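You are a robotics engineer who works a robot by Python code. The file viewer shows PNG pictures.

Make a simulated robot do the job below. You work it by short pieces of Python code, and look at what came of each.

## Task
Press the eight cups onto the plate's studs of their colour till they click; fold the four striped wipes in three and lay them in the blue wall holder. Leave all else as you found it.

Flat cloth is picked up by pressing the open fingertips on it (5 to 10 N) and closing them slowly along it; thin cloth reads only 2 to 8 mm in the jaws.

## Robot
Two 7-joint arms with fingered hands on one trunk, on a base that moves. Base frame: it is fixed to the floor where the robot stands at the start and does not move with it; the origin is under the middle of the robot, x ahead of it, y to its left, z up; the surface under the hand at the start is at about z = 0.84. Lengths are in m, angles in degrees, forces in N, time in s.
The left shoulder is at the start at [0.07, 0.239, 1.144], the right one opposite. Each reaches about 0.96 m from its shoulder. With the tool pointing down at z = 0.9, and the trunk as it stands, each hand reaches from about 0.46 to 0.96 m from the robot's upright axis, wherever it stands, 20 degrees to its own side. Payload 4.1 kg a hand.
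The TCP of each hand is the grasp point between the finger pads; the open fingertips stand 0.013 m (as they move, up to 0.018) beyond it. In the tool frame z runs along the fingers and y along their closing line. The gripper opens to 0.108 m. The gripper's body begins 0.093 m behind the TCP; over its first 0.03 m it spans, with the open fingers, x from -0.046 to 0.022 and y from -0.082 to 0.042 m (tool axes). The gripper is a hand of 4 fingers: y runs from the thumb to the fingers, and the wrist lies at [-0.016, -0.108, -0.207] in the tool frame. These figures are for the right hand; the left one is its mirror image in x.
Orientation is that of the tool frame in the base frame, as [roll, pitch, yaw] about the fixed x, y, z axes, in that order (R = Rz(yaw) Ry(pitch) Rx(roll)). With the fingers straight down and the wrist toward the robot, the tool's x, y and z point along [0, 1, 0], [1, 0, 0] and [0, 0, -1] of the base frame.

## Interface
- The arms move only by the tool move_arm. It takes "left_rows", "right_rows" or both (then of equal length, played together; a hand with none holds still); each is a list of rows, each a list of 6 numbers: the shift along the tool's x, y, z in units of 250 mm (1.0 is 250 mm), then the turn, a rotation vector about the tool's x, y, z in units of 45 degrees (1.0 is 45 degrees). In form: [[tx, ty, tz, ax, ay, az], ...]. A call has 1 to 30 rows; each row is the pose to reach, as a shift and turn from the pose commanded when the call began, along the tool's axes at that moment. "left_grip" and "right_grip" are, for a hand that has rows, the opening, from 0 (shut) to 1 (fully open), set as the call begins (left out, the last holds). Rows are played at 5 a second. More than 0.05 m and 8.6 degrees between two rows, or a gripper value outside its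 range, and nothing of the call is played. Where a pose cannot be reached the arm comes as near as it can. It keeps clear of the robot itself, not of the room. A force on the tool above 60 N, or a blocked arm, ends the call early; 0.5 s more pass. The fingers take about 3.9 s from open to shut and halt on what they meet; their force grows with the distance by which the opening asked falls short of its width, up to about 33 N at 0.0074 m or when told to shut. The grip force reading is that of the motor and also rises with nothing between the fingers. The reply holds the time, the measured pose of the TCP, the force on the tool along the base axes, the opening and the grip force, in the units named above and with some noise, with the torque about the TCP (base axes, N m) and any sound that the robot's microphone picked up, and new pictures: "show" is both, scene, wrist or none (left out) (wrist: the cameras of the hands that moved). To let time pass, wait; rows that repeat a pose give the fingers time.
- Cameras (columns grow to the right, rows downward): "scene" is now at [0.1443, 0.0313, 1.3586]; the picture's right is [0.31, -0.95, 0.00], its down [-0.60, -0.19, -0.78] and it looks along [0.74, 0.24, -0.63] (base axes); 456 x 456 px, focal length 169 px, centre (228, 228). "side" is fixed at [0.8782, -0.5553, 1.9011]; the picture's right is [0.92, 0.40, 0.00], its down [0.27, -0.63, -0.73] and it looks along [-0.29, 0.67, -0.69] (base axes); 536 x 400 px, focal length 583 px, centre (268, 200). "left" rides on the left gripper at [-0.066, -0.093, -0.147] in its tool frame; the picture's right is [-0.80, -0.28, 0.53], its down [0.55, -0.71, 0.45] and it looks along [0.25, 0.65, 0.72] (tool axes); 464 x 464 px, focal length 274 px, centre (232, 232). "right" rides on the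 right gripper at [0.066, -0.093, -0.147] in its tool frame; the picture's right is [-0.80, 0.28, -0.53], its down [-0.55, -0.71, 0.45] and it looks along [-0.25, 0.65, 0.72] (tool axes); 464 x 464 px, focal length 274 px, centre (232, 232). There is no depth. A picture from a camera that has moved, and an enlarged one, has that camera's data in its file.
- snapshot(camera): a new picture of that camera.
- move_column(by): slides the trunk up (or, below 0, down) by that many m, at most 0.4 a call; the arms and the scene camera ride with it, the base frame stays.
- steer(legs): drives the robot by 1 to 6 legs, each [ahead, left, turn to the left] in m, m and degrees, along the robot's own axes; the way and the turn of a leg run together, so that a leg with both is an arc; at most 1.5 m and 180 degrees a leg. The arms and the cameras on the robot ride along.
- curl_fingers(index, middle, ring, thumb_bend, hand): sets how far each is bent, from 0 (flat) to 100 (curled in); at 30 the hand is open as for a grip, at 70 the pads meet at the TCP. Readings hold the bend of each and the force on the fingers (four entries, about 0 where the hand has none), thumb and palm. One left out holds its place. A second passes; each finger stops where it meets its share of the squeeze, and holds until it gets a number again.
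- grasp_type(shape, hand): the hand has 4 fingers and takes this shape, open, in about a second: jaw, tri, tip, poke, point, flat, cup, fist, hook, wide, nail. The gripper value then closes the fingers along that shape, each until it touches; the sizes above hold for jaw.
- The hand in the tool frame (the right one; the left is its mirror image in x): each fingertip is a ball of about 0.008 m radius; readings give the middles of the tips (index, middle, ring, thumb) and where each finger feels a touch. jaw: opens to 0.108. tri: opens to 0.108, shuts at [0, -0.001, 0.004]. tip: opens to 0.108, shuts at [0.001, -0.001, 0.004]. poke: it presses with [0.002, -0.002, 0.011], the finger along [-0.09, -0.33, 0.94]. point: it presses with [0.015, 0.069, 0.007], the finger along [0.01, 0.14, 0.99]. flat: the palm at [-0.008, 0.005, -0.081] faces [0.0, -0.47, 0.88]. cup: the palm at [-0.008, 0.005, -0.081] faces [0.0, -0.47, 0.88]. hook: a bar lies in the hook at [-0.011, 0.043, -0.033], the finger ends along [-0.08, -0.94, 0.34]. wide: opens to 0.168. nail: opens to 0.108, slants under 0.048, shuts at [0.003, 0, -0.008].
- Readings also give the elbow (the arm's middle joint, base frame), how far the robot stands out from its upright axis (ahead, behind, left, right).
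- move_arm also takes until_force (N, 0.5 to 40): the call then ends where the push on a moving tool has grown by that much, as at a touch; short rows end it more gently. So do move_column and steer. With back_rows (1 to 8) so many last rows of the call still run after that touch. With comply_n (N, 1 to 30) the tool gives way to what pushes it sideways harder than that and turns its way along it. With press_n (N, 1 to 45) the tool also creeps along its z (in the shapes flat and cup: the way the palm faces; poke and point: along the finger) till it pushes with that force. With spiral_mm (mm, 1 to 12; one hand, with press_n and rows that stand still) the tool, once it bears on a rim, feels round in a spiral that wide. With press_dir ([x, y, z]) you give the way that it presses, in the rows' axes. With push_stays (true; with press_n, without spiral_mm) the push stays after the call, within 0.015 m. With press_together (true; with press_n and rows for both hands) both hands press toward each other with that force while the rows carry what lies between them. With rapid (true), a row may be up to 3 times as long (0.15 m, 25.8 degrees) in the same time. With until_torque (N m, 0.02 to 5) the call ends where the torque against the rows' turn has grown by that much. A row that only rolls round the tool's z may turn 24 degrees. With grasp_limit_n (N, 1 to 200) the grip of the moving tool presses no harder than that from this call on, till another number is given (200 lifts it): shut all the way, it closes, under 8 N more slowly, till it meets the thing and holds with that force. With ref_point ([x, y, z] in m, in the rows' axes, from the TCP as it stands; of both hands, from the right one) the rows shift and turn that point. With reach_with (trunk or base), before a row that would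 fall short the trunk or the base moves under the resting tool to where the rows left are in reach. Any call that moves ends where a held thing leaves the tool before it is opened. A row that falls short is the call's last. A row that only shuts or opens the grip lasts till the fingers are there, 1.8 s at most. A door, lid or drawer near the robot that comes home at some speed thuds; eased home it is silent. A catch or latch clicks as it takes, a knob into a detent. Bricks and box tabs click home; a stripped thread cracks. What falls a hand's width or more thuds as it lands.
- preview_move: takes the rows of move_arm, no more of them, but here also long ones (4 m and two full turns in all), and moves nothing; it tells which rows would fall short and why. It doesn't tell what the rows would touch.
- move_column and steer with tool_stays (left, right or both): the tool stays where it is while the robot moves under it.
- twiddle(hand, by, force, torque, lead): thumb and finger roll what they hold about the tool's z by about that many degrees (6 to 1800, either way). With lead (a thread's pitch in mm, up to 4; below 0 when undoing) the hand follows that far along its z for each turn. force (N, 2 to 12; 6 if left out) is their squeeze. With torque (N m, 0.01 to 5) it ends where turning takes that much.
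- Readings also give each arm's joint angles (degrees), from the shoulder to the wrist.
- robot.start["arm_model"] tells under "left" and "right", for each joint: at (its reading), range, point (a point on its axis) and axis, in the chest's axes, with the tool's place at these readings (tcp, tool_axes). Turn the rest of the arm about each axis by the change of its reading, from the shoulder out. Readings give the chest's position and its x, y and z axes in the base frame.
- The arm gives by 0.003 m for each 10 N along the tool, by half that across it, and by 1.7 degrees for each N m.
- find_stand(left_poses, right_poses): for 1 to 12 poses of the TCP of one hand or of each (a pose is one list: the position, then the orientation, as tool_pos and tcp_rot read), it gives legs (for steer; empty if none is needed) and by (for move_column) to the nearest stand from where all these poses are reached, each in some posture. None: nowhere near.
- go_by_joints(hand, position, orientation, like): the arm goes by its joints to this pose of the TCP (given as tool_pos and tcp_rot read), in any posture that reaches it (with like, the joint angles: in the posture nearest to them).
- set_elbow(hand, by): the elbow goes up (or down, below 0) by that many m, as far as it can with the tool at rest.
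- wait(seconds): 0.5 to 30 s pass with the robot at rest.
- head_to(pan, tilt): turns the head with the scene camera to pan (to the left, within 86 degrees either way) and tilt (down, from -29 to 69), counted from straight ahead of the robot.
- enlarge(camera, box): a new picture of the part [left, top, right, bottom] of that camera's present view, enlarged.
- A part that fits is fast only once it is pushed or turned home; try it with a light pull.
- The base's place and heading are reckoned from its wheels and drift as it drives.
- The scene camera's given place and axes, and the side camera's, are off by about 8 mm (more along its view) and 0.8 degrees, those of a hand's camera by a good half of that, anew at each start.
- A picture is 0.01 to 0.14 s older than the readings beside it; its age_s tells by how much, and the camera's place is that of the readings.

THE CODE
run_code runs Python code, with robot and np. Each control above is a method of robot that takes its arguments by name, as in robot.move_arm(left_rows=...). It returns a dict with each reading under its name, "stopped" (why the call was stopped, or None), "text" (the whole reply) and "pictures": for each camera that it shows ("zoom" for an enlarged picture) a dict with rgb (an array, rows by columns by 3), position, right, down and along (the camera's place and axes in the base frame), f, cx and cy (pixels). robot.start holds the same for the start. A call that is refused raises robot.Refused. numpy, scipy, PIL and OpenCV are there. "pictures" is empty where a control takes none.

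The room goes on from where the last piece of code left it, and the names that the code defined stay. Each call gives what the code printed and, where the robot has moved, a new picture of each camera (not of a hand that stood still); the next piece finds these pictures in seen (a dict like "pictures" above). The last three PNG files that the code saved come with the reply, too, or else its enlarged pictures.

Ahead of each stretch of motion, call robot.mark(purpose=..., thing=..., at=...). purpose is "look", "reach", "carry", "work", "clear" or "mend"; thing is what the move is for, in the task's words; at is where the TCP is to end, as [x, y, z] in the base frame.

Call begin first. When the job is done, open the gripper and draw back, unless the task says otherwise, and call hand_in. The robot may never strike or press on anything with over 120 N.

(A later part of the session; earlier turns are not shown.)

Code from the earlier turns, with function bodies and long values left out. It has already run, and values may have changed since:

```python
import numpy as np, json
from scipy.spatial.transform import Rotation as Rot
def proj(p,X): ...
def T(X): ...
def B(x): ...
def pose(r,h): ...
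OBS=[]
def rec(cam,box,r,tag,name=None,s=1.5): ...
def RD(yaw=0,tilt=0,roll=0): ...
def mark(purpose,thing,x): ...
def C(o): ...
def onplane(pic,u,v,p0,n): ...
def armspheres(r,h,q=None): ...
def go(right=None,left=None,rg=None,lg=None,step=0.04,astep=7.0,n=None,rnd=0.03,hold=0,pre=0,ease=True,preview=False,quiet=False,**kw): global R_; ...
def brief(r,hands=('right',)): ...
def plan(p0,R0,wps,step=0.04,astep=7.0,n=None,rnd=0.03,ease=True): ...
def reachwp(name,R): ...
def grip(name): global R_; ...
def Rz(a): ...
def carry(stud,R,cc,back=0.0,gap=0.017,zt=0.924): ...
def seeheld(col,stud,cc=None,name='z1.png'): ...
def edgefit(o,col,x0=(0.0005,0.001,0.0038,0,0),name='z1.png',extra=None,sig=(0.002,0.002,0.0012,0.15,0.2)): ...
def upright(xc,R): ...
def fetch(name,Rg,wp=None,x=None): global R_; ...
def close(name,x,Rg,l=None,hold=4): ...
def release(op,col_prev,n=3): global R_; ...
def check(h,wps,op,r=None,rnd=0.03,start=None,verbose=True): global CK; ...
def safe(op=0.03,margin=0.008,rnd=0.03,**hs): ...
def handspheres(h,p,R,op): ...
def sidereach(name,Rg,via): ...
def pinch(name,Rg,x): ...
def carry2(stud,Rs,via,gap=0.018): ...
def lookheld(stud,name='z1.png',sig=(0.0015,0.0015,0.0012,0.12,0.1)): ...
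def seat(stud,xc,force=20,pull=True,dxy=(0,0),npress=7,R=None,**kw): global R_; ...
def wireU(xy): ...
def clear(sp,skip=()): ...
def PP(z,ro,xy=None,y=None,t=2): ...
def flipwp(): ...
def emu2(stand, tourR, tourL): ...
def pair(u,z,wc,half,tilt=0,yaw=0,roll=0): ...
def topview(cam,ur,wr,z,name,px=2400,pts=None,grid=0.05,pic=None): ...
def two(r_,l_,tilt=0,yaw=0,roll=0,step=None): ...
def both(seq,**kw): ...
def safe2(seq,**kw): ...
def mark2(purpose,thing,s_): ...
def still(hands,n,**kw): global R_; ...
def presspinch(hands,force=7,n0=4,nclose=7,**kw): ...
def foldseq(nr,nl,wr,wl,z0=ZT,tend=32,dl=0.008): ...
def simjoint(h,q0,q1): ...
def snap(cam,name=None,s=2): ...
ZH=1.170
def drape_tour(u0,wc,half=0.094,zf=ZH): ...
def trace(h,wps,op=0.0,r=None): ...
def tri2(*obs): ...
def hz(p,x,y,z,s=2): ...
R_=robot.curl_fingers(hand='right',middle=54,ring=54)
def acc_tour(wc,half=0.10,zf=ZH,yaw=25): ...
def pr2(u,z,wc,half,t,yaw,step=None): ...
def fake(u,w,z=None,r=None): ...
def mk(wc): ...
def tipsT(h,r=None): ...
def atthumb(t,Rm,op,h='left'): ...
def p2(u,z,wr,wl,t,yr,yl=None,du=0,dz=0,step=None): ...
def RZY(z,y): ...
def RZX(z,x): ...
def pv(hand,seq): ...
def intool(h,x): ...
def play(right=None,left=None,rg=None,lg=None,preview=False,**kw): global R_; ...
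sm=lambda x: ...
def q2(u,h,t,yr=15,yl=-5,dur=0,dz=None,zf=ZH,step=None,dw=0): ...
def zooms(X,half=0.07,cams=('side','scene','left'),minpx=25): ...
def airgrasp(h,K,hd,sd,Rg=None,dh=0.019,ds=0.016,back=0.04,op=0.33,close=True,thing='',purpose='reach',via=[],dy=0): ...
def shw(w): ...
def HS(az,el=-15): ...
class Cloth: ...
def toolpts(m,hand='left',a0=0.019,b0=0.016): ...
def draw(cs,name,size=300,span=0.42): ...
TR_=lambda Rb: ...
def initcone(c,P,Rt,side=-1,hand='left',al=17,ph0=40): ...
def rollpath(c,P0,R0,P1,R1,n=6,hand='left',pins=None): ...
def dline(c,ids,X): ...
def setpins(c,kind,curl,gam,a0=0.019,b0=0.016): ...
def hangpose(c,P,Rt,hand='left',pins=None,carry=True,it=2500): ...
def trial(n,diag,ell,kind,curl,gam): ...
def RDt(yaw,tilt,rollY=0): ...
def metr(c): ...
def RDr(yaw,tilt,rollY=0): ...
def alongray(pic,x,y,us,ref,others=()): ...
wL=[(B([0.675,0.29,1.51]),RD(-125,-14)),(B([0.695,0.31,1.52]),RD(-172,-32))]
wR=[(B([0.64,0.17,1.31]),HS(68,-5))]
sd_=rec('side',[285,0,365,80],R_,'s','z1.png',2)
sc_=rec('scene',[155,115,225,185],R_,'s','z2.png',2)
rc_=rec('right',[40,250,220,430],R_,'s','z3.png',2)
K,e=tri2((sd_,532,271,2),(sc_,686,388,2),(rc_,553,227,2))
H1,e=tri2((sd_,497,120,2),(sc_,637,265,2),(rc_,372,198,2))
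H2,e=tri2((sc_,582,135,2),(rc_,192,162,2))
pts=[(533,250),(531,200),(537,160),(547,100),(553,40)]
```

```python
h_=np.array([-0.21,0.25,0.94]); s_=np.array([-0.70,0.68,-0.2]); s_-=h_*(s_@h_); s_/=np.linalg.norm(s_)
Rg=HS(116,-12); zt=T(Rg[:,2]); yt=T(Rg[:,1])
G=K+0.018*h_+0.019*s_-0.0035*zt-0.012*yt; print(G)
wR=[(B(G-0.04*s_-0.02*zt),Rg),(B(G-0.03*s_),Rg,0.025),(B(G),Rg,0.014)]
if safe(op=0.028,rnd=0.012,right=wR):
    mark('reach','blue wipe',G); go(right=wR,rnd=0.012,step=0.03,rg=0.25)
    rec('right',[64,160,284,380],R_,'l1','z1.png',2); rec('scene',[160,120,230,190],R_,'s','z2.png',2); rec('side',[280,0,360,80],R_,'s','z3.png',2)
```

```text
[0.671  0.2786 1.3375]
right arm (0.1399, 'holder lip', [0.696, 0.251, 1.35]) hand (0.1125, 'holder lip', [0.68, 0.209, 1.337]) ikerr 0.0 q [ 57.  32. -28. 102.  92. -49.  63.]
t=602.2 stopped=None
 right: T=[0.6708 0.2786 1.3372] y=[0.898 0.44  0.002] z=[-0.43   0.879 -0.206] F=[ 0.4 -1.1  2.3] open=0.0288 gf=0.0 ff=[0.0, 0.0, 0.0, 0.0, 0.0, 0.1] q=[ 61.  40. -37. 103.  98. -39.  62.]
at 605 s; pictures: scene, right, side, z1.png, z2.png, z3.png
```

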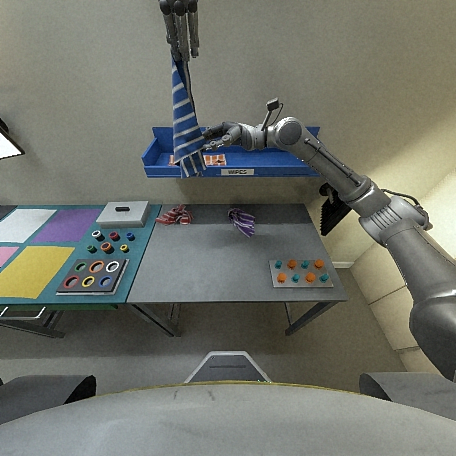

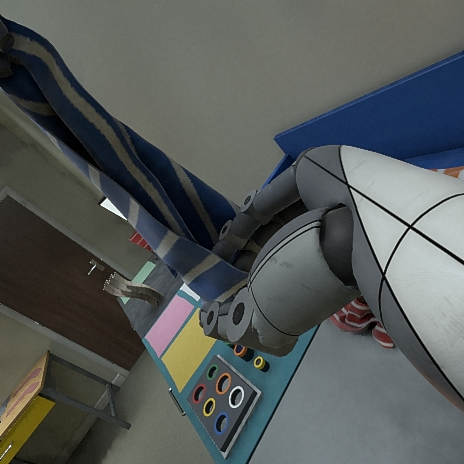

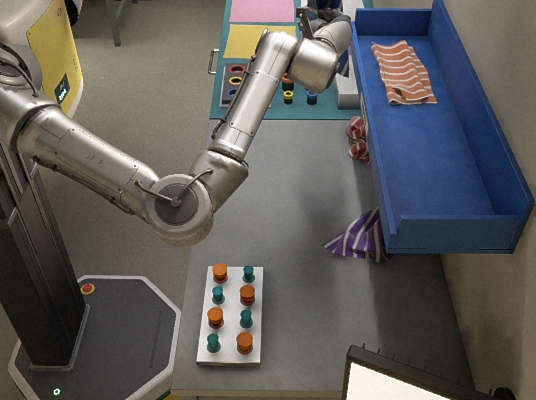

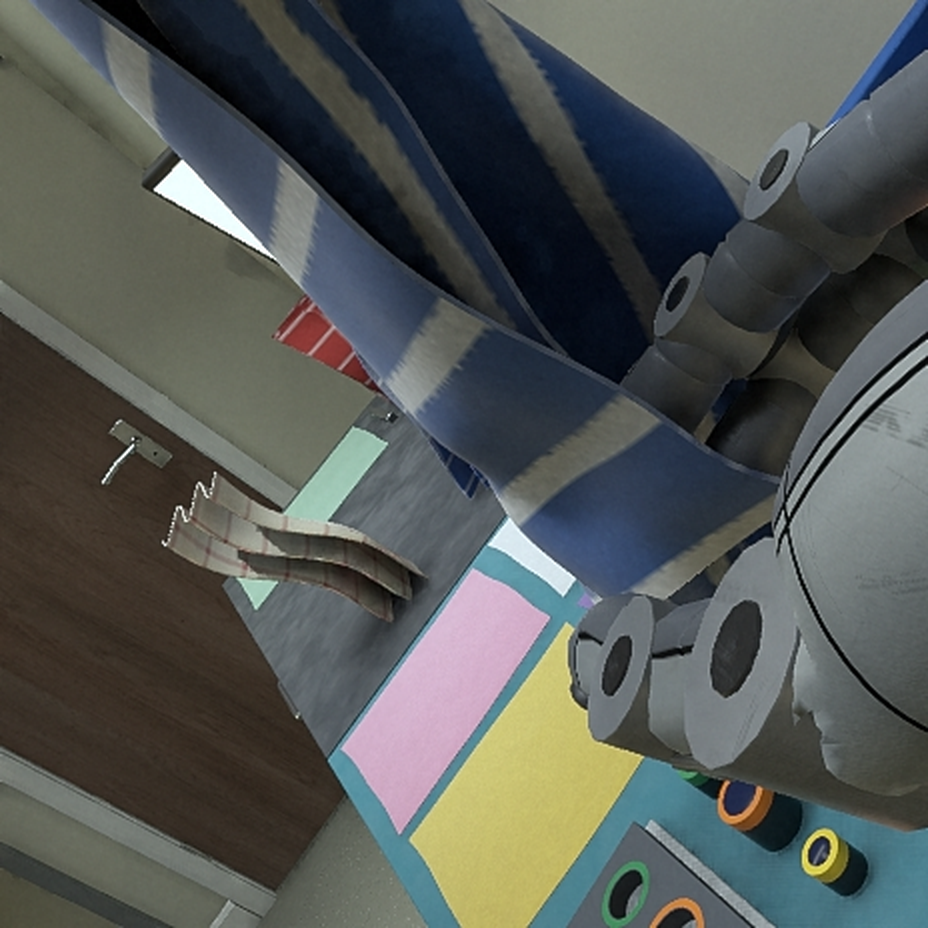

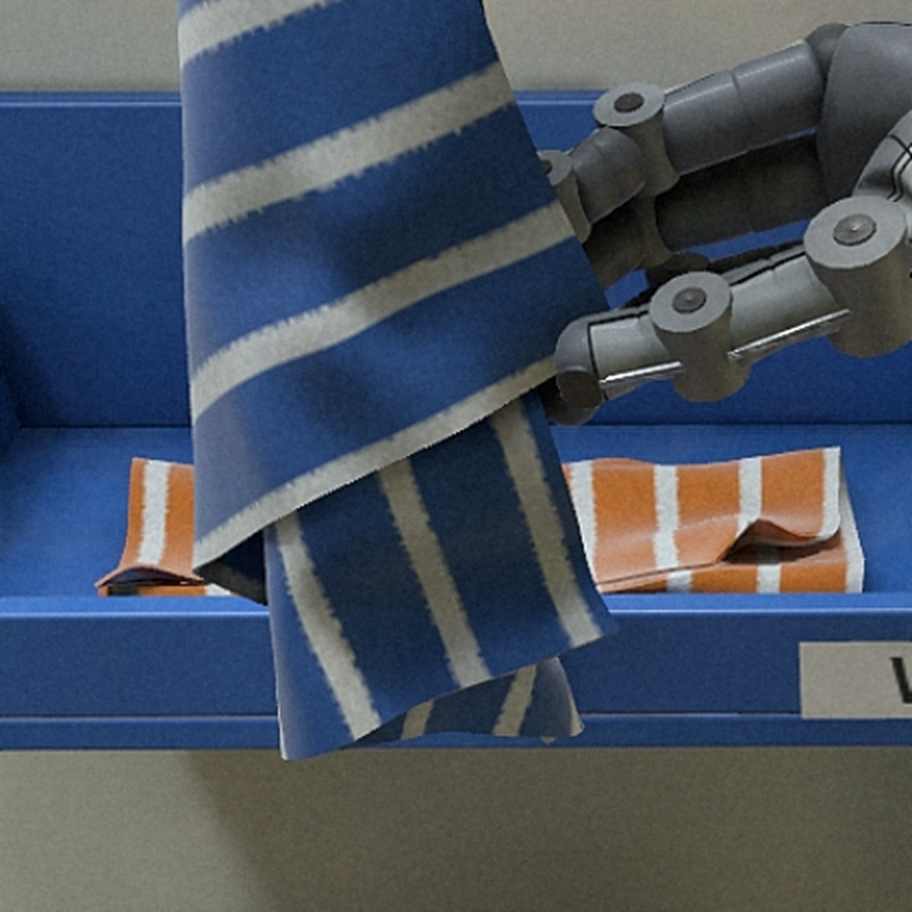

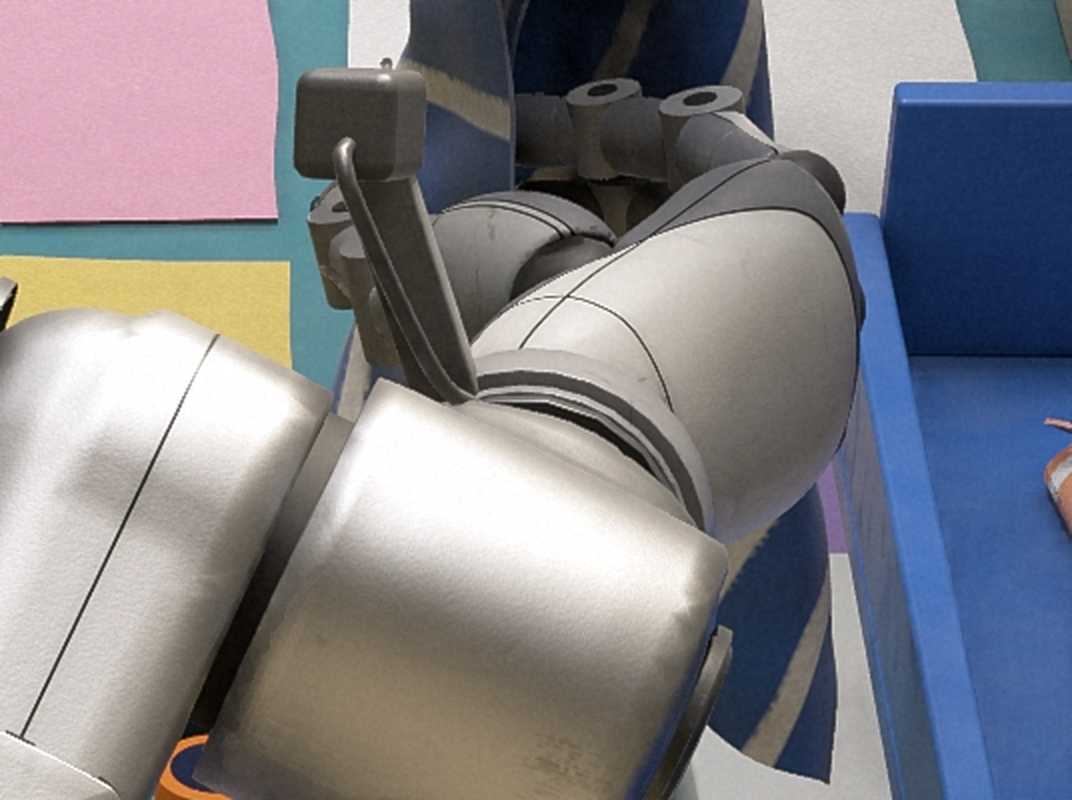

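```python
still(['right'],2,right_grip=0.0)
rec('right',[64,160,284,380],R_,'l1','z1.png',2); rec('scene',[160,120,230,190],R_,'s','z2.png',2)
```

```text
t=607.4 stopped=None
 right: T=[0.6711 0.2784 1.3374] y=[0.898 0.44  0.002] z=[-0.43   0.879 -0.206] F=[ 0.6 -0.8  3. ] open=0.0 gf=14.8 ff=[0.1, 0.0, 0.1, 0.1, 0.0, 0.0] q=[ 61.  40. -37. 103.  98. -39.  62.]
  [right_mean force]: [0.77, -0.68, 2.54]
at 609 s; pictures: scene, right, side, z1.png, z2.png
```

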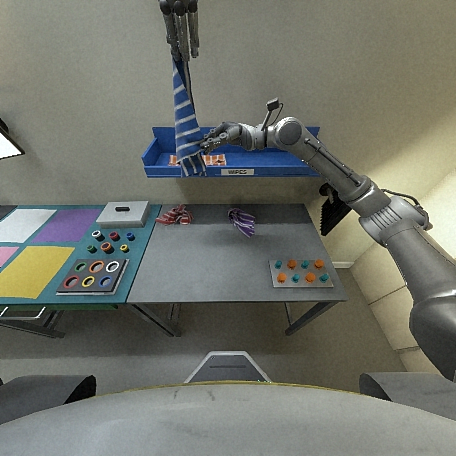

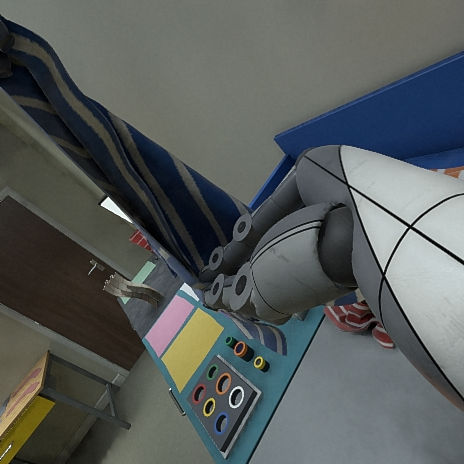

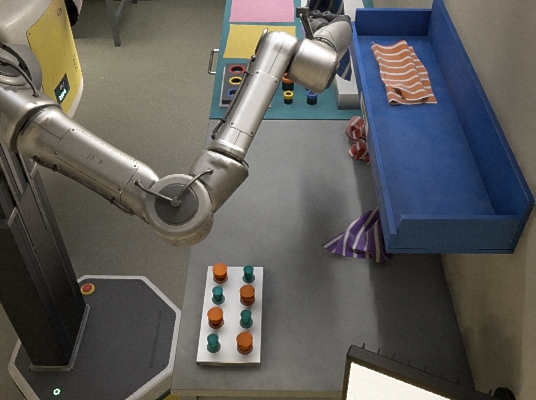

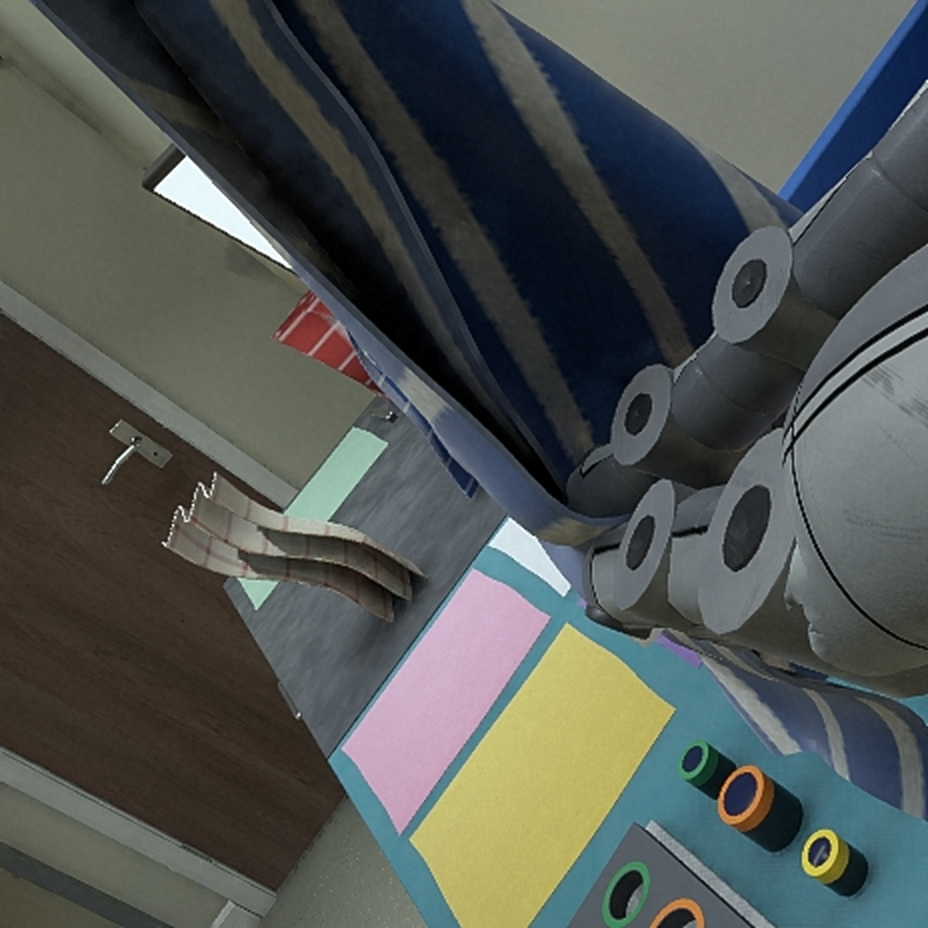

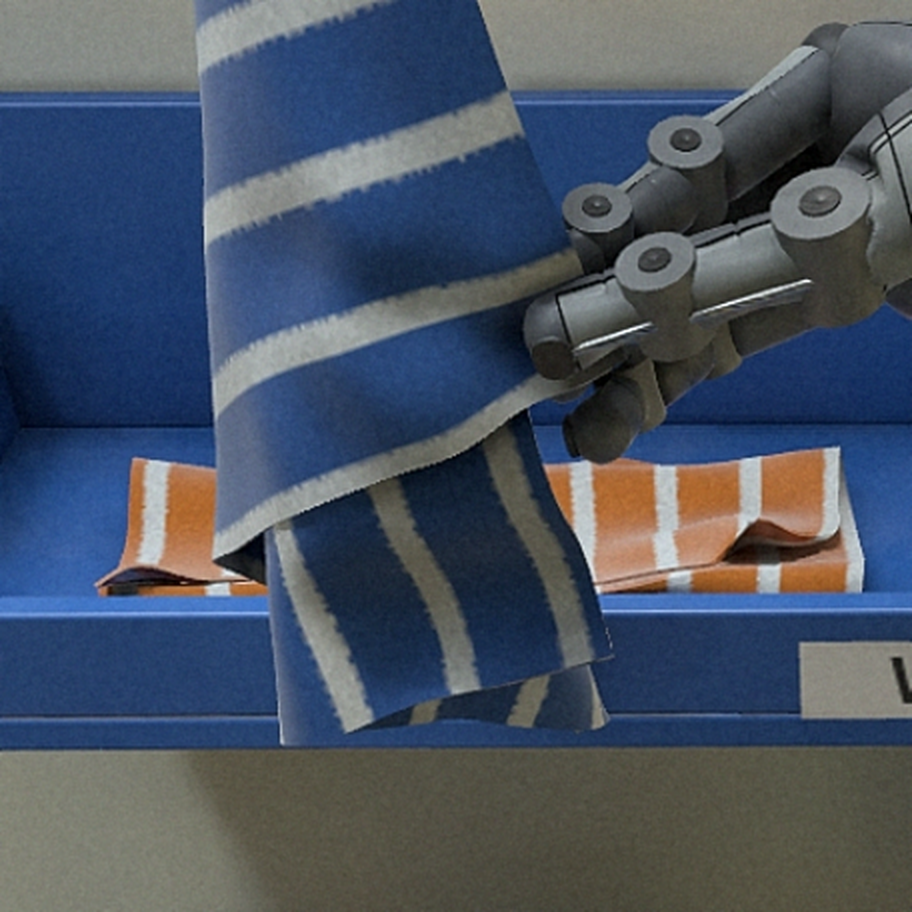

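```python
def slerpR(R0,R1,f): return R0@Rot.from_rotvec(f*Rot.from_matrix(R0.T@R1).as_rotvec()).as_matrix()
def sm(N):
    w=np.ones(N); w[0]=0.5; w[-1]=0.35; w[-2]=0.75; return np.cumsum(w)/w.sum()
def unfold(Lpos,RLf,RRf,N,dist=0.198,lag=1.3,dz=0):
    pL,_=pose(R_,'left'); pR,R0=pose(R_,'right'); pL=T(pL); pR=T(pR); d0=pR-pL; r0=np.linalg.norm(d0); d0/=r0; d1=np.array([0,-dist,-dz]); r1=np.linalg.norm(d1); d1/=r1
    om=np.arccos(d0@d1); L=[];Rr=[]
    for f in sm(N):
        g=f**lag; d=(np.sin((1-g)*om)*d0+np.sin(g*om)*d1)/np.sin(om); r=r0*(1-g)+r1*g-0.012*np.sin(np.pi*g)
        P=pL*(1-f)+np.array(Lpos)*f; L.append((B(P),RLf(f))); Rr.append((B(P+r*d),slerpR(R0,RRf,g)))
    return Rr,L
RLf=lambda f:RD(-172+167*f,np.interp(-172+167*f,[-172,-125,-80,-5],[-32,-14,6,22]))
Rr,L=unfold([0.68,0.17,1.52],RLf,RD(15,22),25)
print(play(right=Rr,left=L,preview=True).split('\n')[0])
print(check('right',Rr,0,rnd=0.005),check('left',L,0,rnd=0.005))
```

```text
left hand would fall short: row 3, 4, 5, 6, 7, 8, 9, 10, 11 (row 3: joint 6 at its end (1 is at the shoulder); short by 0.004 m and 6.0 degrees; another posture of the arm reaches the last pose; with reach_with the robot looks for a place from which the rows are in reach)
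right arm (0.1556, 'holder lip', [0.67, 0.259, 1.34]) hand (0.1211, 'holder lip', [0.67, 0.259, 1.34]) ikerr 0.0 q [ 88.  73. -42. 113.  74. -78.  48.]
left arm (0.2099, 'wall', [0.689, 0.256, 1.52]) hand (0.2309, 'wall', [0.69, 0.265, 1.52]) ikerr 0.0085 q [ 167.   26. -145.  103.  103.  -24.   90.]
0.1211 0.2099
at 614 s; pictures: scene, side
```

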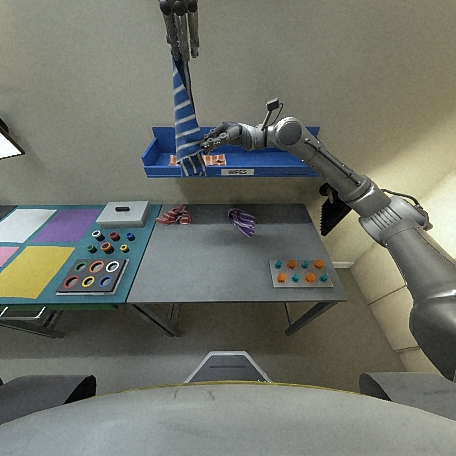

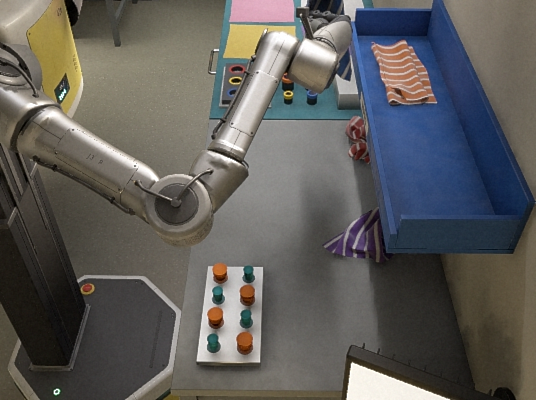

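```python
def unfold(Lpos,RLf,RRf,N,dist=0.198,lag=1.3,dz=0,plag=2.0,bulge=(0,0,0)):
    pL,_=pose(R_,'left'); pR,R0=pose(R_,'right'); pL=T(pL); pR=T(pR); d0=pR-pL; r0=np.linalg.norm(d0); d0/=r0; d1=np.array([0,-dist,-dz]); r1=np.linalg.norm(d1); d1/=r1
    om=np.arccos(d0@d1); L=[];Rr=[]
    for f in sm(N):
        g=f**lag; d=(np.sin((1-g)*om)*d0+np.sin(g*om)*d1)/np.sin(om); r=r0*(1-g)+r1*g-0.012*np.sin(np.pi*g); k=f**plag
        P=pL*(1-k)+np.array(Lpos)*k+np.array(bulge)*np.sin(np.pi*f); L.append((B(P),RLf(f))); Rr.append((B(P+r*d),slerpR(R0,RRf,g)))
    return Rr,L
RLf=lambda f:RD(-172+167*f,np.interp(-172+167*f,[-172,-125,-80,-5],[-32,-21,0,22]))
Rr,L=unfold([0.68,0.17,1.52],RLf,RD(15,22),25,bulge=(-0.03,0.01,-0.01))
s=play(right=Rr,left=L,preview=True).split('\n')[0]; print(s)
if 'every row' in s and check('right',Rr,0,rnd=0.005)>0.02 and check('left',L,0,rnd=0.005)>0.02:
    mark('work','blue wipe',T(Rr[-1][0])); play(right=Rr,left=L)
```

```text
every row is in reach
right arm (0.171, 'holder lip', [0.66, 0.263, 1.339]) hand (0.1275, 'holder lip', [0.66, 0.263, 1.339]) ikerr 0.0 q [ 89.  74. -43. 113.  74. -77.  48.]
left arm (0.2392, 'wall', [0.667, 0.303, 1.511]) hand (0.263, 'wall', [0.667, 0.303, 1.511]) ikerr 0.0 q [ 167.   26. -145.  103.  103.  -24.   90.]
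t=625.0 stopped=None
 right: T=[ 0.6798 -0.0285  1.5204] y=[0.895 0.241 0.376] z=[ 0.363  0.1   -0.927] F=[-0.9  0.   0. ] open=0.0 gf=15.1 ff=[0.0, 0.1, 0.0, 0.0, 0.0, 0.1] q=[ 89.  75. -43. 113.  75. -76.  48.]
 left: T=[0.6799 0.1697 1.5203] y=[ 0.923 -0.083  0.376] z=[ 0.375 -0.032 -0.927] F=[-1.5  0.9  0. ] open=0.0 gf=14.8 ff=[0.0, 0.1, 0.0, 0.1, 0.1, 0.0] q=[ 151.   42. -119.  104.   84.  -50.   93.]
at 625 s; pictures: scene, right, left, side
```

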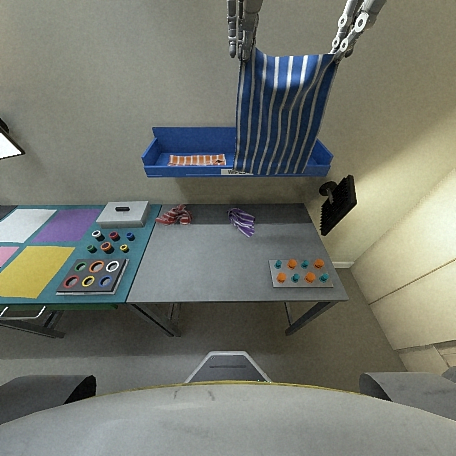

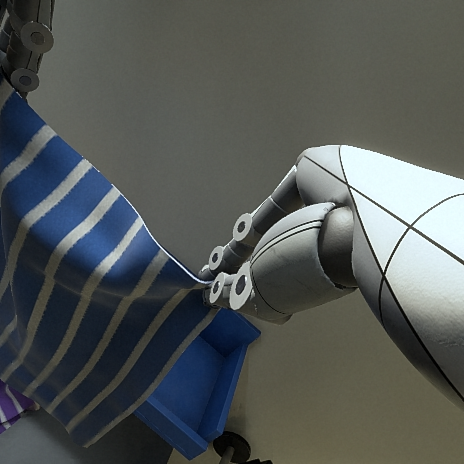

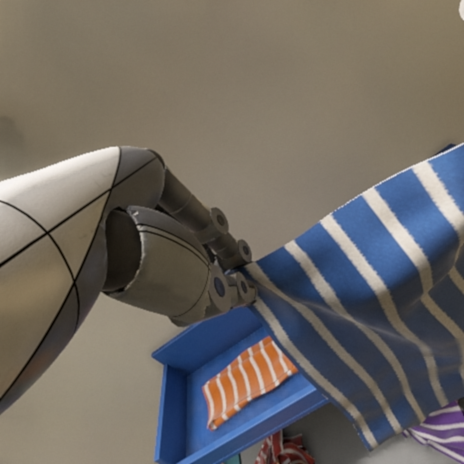

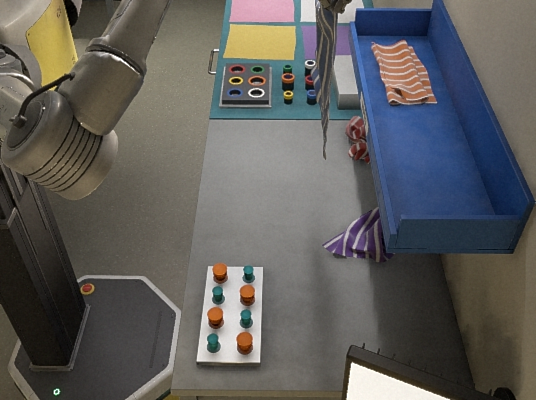

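```python
sc_=rec('scene',[215,35,365,185],R_,'s','z1.png',2)
lf_=rec('left',[224,224,464,464],R_,'s','z2.png',2)
rc_=rec('right',[0,220,240,460],R_,'s','z3.png',2)
```

```text
at 627 s; pictures: z1.png, z2.png, z3.png
```

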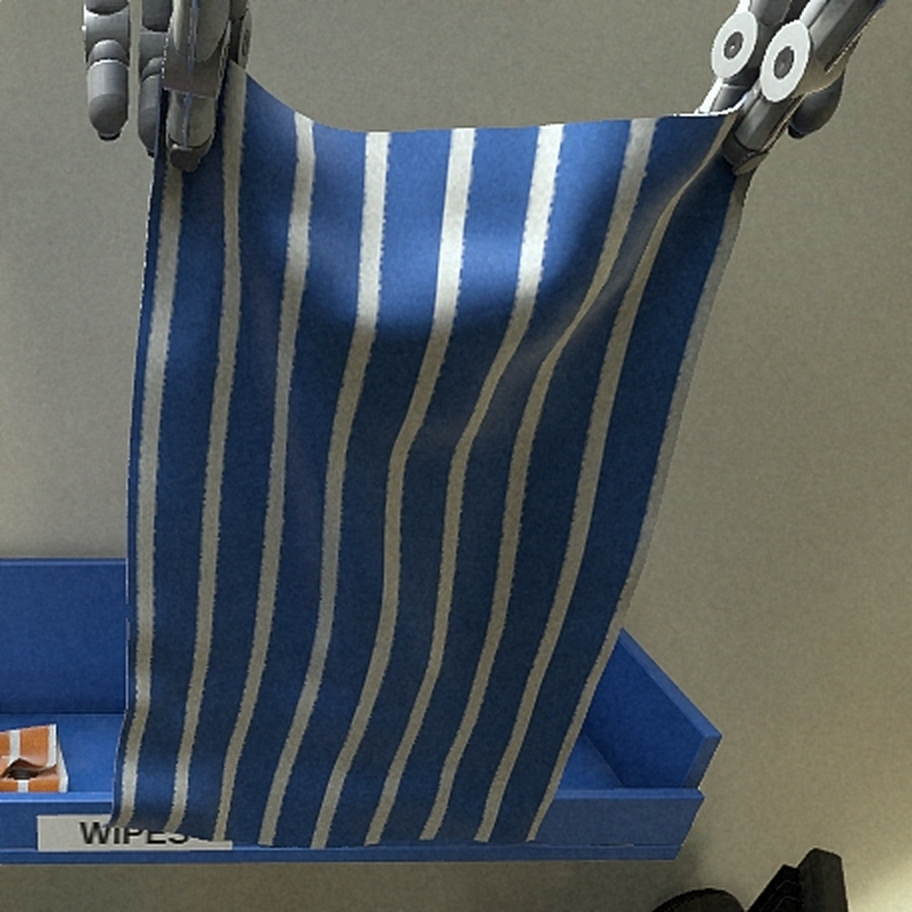

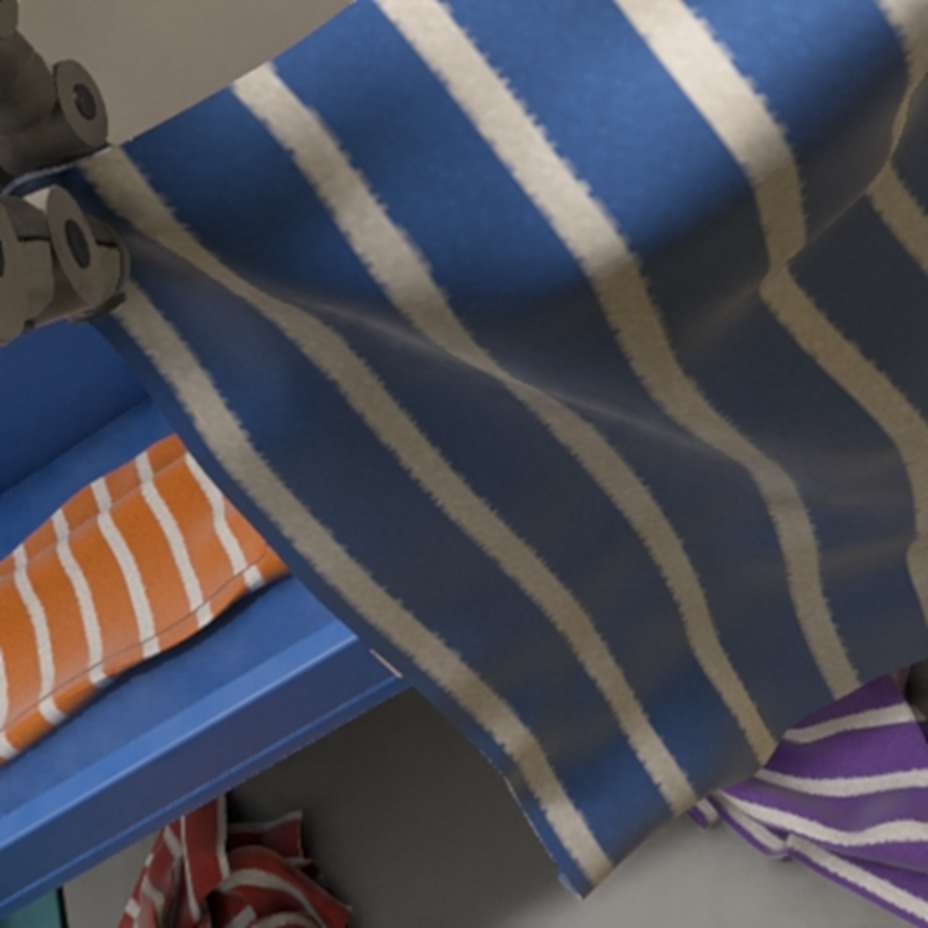

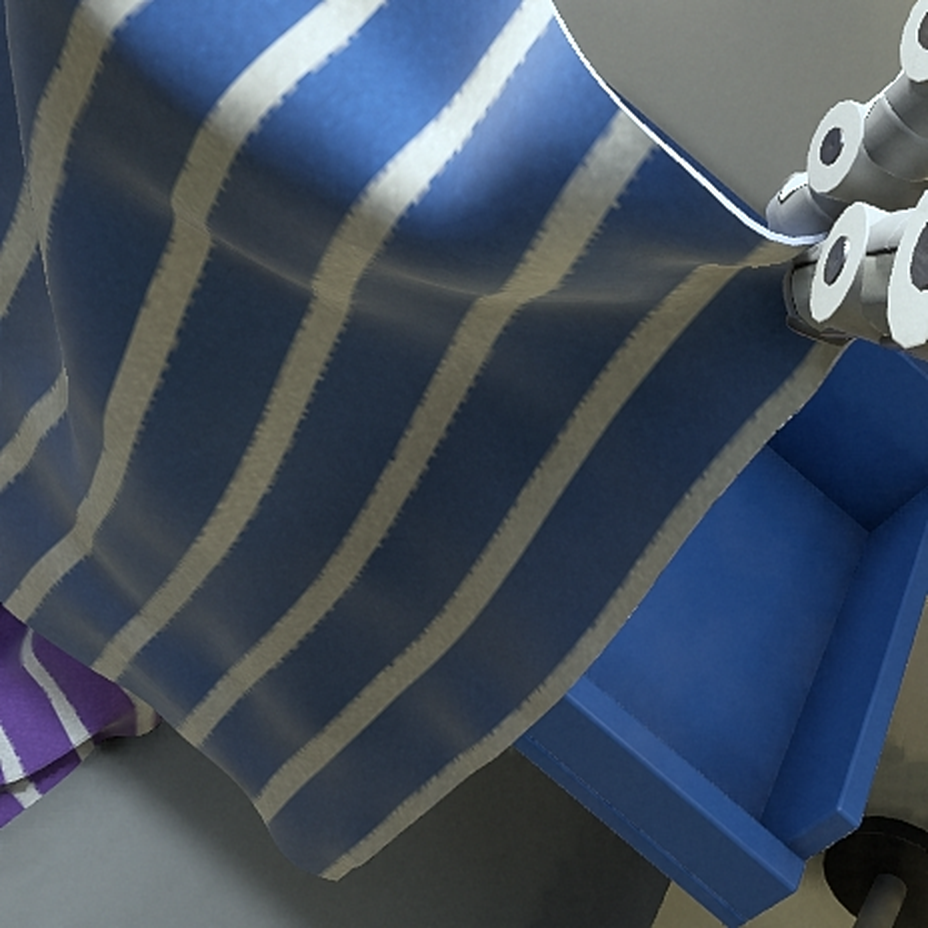

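```python
print('bl',tri2((sc_,108,824,2),(lf_,583,898,2)))
print('b2',tri2((sc_,173,833,2),(lf_,686,810,2)))
print('br',tri2((sc_,534,842,2),(rc_,335,880,2)))
print('b8',tri2((sc_,482,842,2),(rc_,265,812,2)))
print('b5',tri2((sc_,318,849,2),(rc_,12,610,2)))
top=[]
for a,b in (((237,65),(lf_,112,150)),((305,117),(lf_,255,72)),((643,119),(rc_,642,130))):
    X,e=tri2((sc_,a[0],a[1],2),b+(2,)); print(X,e); top.append(X)
print(tri2((sc_,552,125,2),(rc_,543,2,2)))
print(tipsT('left'),tipsT('right'))
```

```text
bl (array([0.668, 0.191, 1.256]), [0.0002, 0.0002])
b2 (array([0.678, 0.156, 1.245]), [0.001, 0.001])
br (array([ 0.685, -0.05 ,  1.234]), [0.0001, 0.0001])
b8 (array([ 0.687, -0.021,  1.233]), [0.0001, 0.0001])
b5 (array([0.686, 0.072, 1.23 ]), [0.0006, 0.0006])
[0.677 0.152 1.531] [0.0012, 0.0012]
[0.689 0.126 1.519] [0.0, 0.0]
[0.667 0.012 1.519] [0.0008, 0.0008]
(array([0.678, 0.04 , 1.517]), [0.0004, 0.0004])
[[0.686  0.1592 1.5183]
 [0.6833 0.1788 1.5158]
 [0.6841 0.196  1.5206]
 [0.6764 0.1686 1.5148]] [[ 0.68   -0.0187  1.5172]
 [ 0.6849 -0.0385  1.5174]
 [ 0.6878 -0.0549  1.5195]
 [ 0.6745 -0.0288  1.5144]]
at 627 s; pictures: none, as the robot has not moved
```

```python
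wr,wl,dzr=-0.06,0.147,-0.006
seq=[q2(0.76,0.352,28),q2(0.88,0.345,35),q2(0.944,0.302,36),q2(0.936,0.284,35,step=0.02),q2(0.885,0.258,28,step=0.025),q2(0.828,0.192,20,step=0.025)]
if safe2(seq,op=0.0,margin=0.004):
    mark2('work','blue wipe',seq[-1]); both(seq,step=0.035,rnd=0.02)
rec('side',[340,60,500,240],R_,'s','z1.png',2); rec('scene',[215,95,335,185],R_,'s','z2.png',2)
```

```text
right arm (0.1994, 'wall', [0.939, -0.06, 1.476]) hand (0.0281, 'wall', [0.939, -0.06, 1.476]) ikerr 0.0 q [ 77.  63. -51.  94.  63. -60.  37.]
left arm (0.2082, 'wall', [0.94, 0.147, 1.469]) hand (0.0321, 'wall', [0.94, 0.147, 1.469]) ikerr 0.0 q [ 129.   28. -124.   84.   71.  -39.   97.]
t=631.9 stopped=None
 right: T=[ 0.8276 -0.0604  1.3683] y=[0.908 0.239 0.344] z=[ 0.333  0.084 -0.939] F=[ 0.3 -1.  -0.4] open=0.0 gf=15.4 ff=[0.1, 0.0, 0.1, 0.0, 0.1, 0.1] q=[ 77.  64. -50.  95.  63. -60.  38.]
 left: T=[0.8273 0.1475 1.3621] y=[ 0.937 -0.081  0.339] z=[ 0.337 -0.031 -0.941] F=[-1.9  0.2 -0.8] open=0.0 gf=15.5 ff=[0.1, 0.0, 0.0, 0.0, 0.1, 0.0] q=[ 129.   28. -123.   85.   71.  -40.   98.]
at 632 s; pictures: scene, right, left, side, z1.png, z2.png
```

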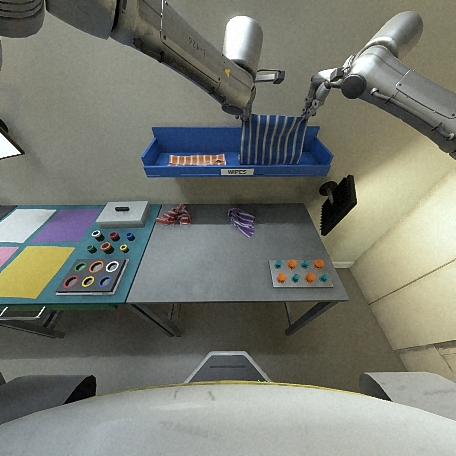

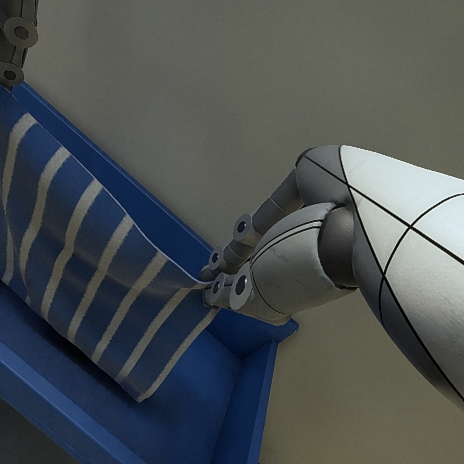

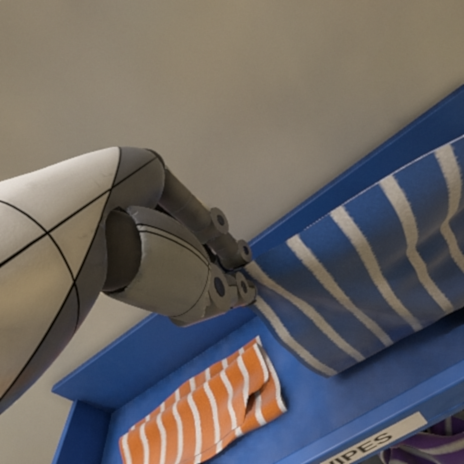

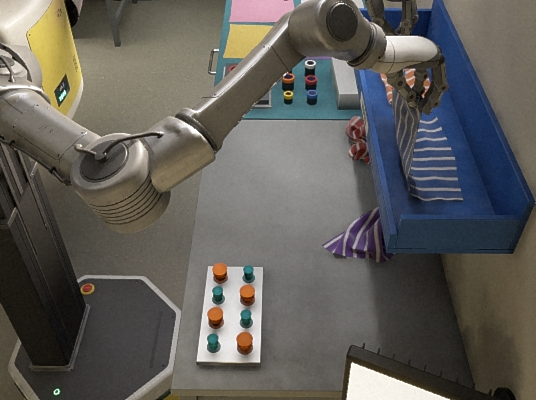

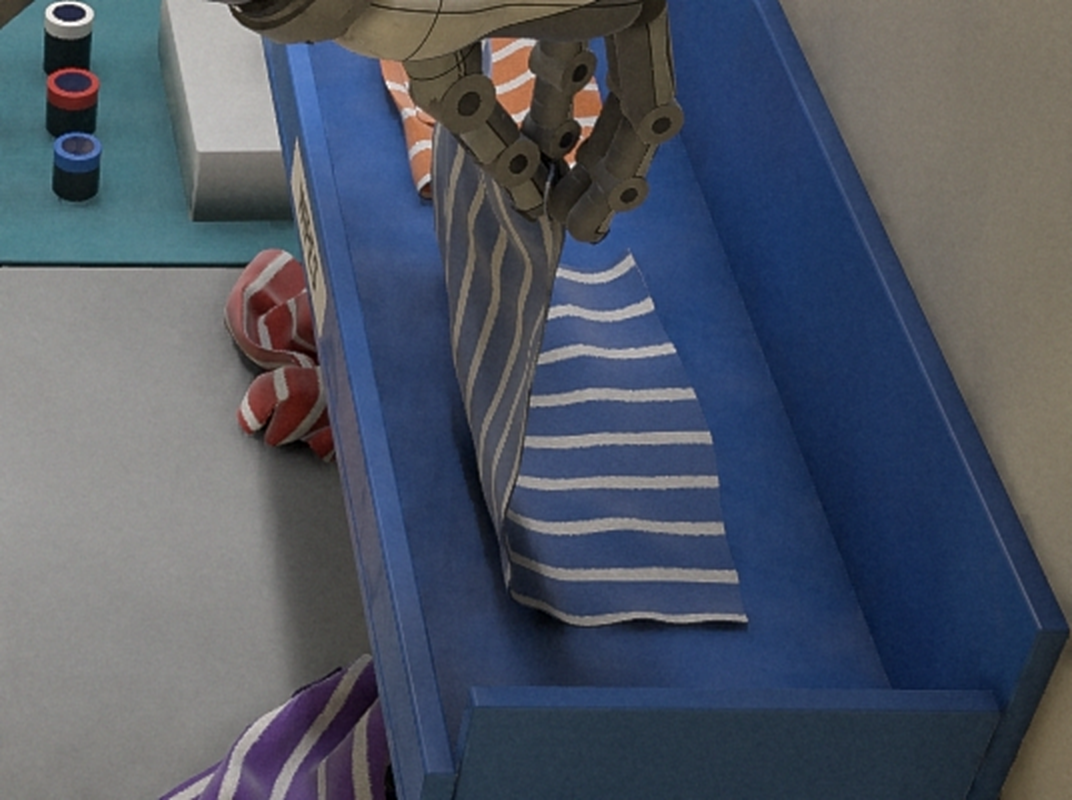

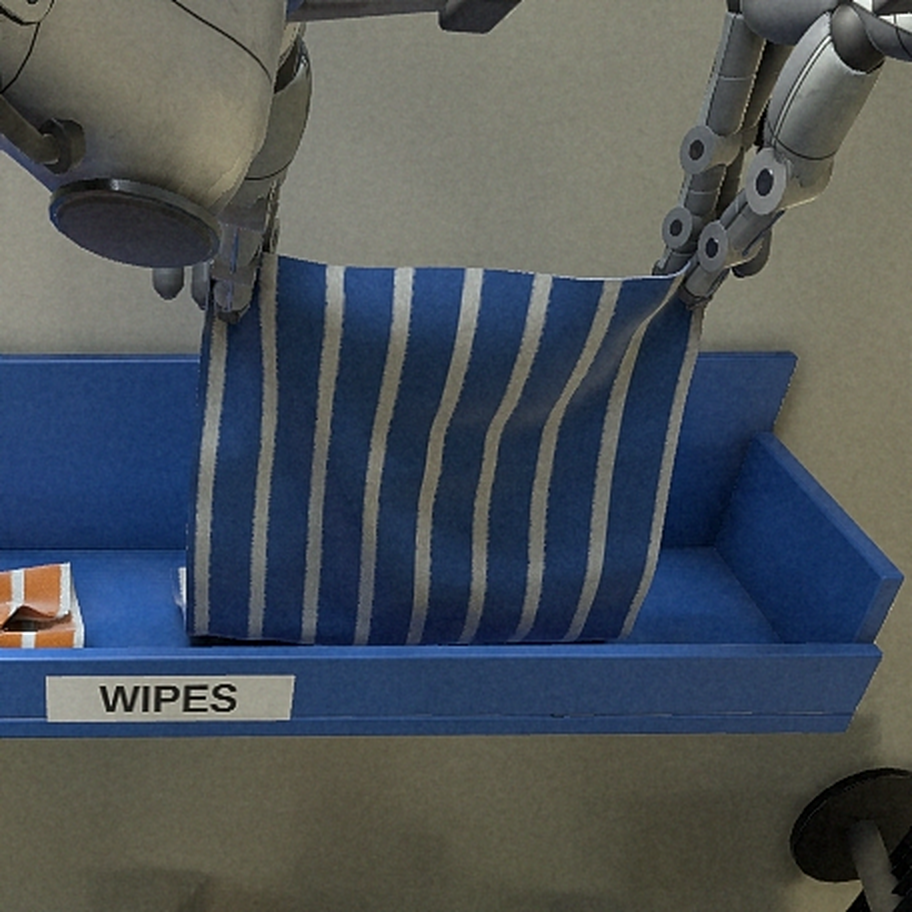

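```python
sd_=OBS[-2]; print(sd_['cam'])
for p_ in ((747,622),(718,483),(675,348),(632,252),(580,625)): print(p_,hz(sd_,*p_,ZH+0.002))
print(hz(sd_,510,592,ZH+0.018))
```

```text
side
(747, 622) [ 0.938 -0.081  1.172]
(718, 483) [0.945 0.006 1.172]
(675, 348) [0.946 0.102 1.172]
(632, 252) [0.941 0.177 1.172]
(580, 625) [ 0.87  -0.084  1.172]
[ 0.839 -0.082  1.188]
at 632 s; pictures: none, as the robot has not moved
```

```python
seq=[q2(0.852,0.174,22,step=0.025),q2(0.946,0.083,38,5,-3,step=0.025),q2(0.922,0.076,33,7,-3,step=0.02),q2(0.892,0.056,27,9,-3,step=0.02),q2(0.863,0.028,22,10,-3,dz=-0.002,step=0.02)]
if safe2(seq,op=0.0,margin=0.004,rnd=0.008):
    mark2('work','blue wipe',seq[-1]); both(seq,step=0.03,rnd=0.008)
rec('side',[360,80,490,230],R_,'s','z1.png',2); rec('right',[0,160,300,460],R_,'s','z2.png',2); rec('left',[164,160,464,460],R_,'s','z3.png',2)
```

```text
right arm (0.0815, 'holder lip', [0.935, -0.06, 1.256]) hand (0.0152, 'holder lip', [0.863, -0.06, 1.2]) ikerr 0.0 q [ 61.  55. -53.  91.  40. -49.  48.]
left arm (0.0668, 'holder lip', [0.943, 0.147, 1.254]) hand (0.0124, 'holder lip', [0.863, 0.147, 1.198]) ikerr 0.0 q [ 112.   22. -125.   78.   47.  -42.  116.]
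t=635.5 stopped=None
 right: T=[ 0.8626 -0.0599  1.1995] y=[0.913 0.17  0.37 ] z=[ 0.364  0.066 -0.929] F=[ 1.7 -0.6 -0.1] open=0.0 gf=14.7 ff=[0.0, 0.1, 0.1, 0.0, 0.0, 0.1] q=[ 61.  57. -53.  92.  40. -49.  48.]
 left: T=[0.8628 0.1479 1.1969] y=[ 0.927 -0.045  0.371] z=[ 0.371 -0.014 -0.928] F=[-0.6  0.3  1.3] open=0.0 gf=15.0 ff=[0.0, 0.1, 0.0, 0.0, 0.0, 0.1] q=[ 111.   23. -123.   79.   46.  -44.  115.]
at 638 s; pictures: scene, right, left, side, z1.png, z2.png, z3.png
```

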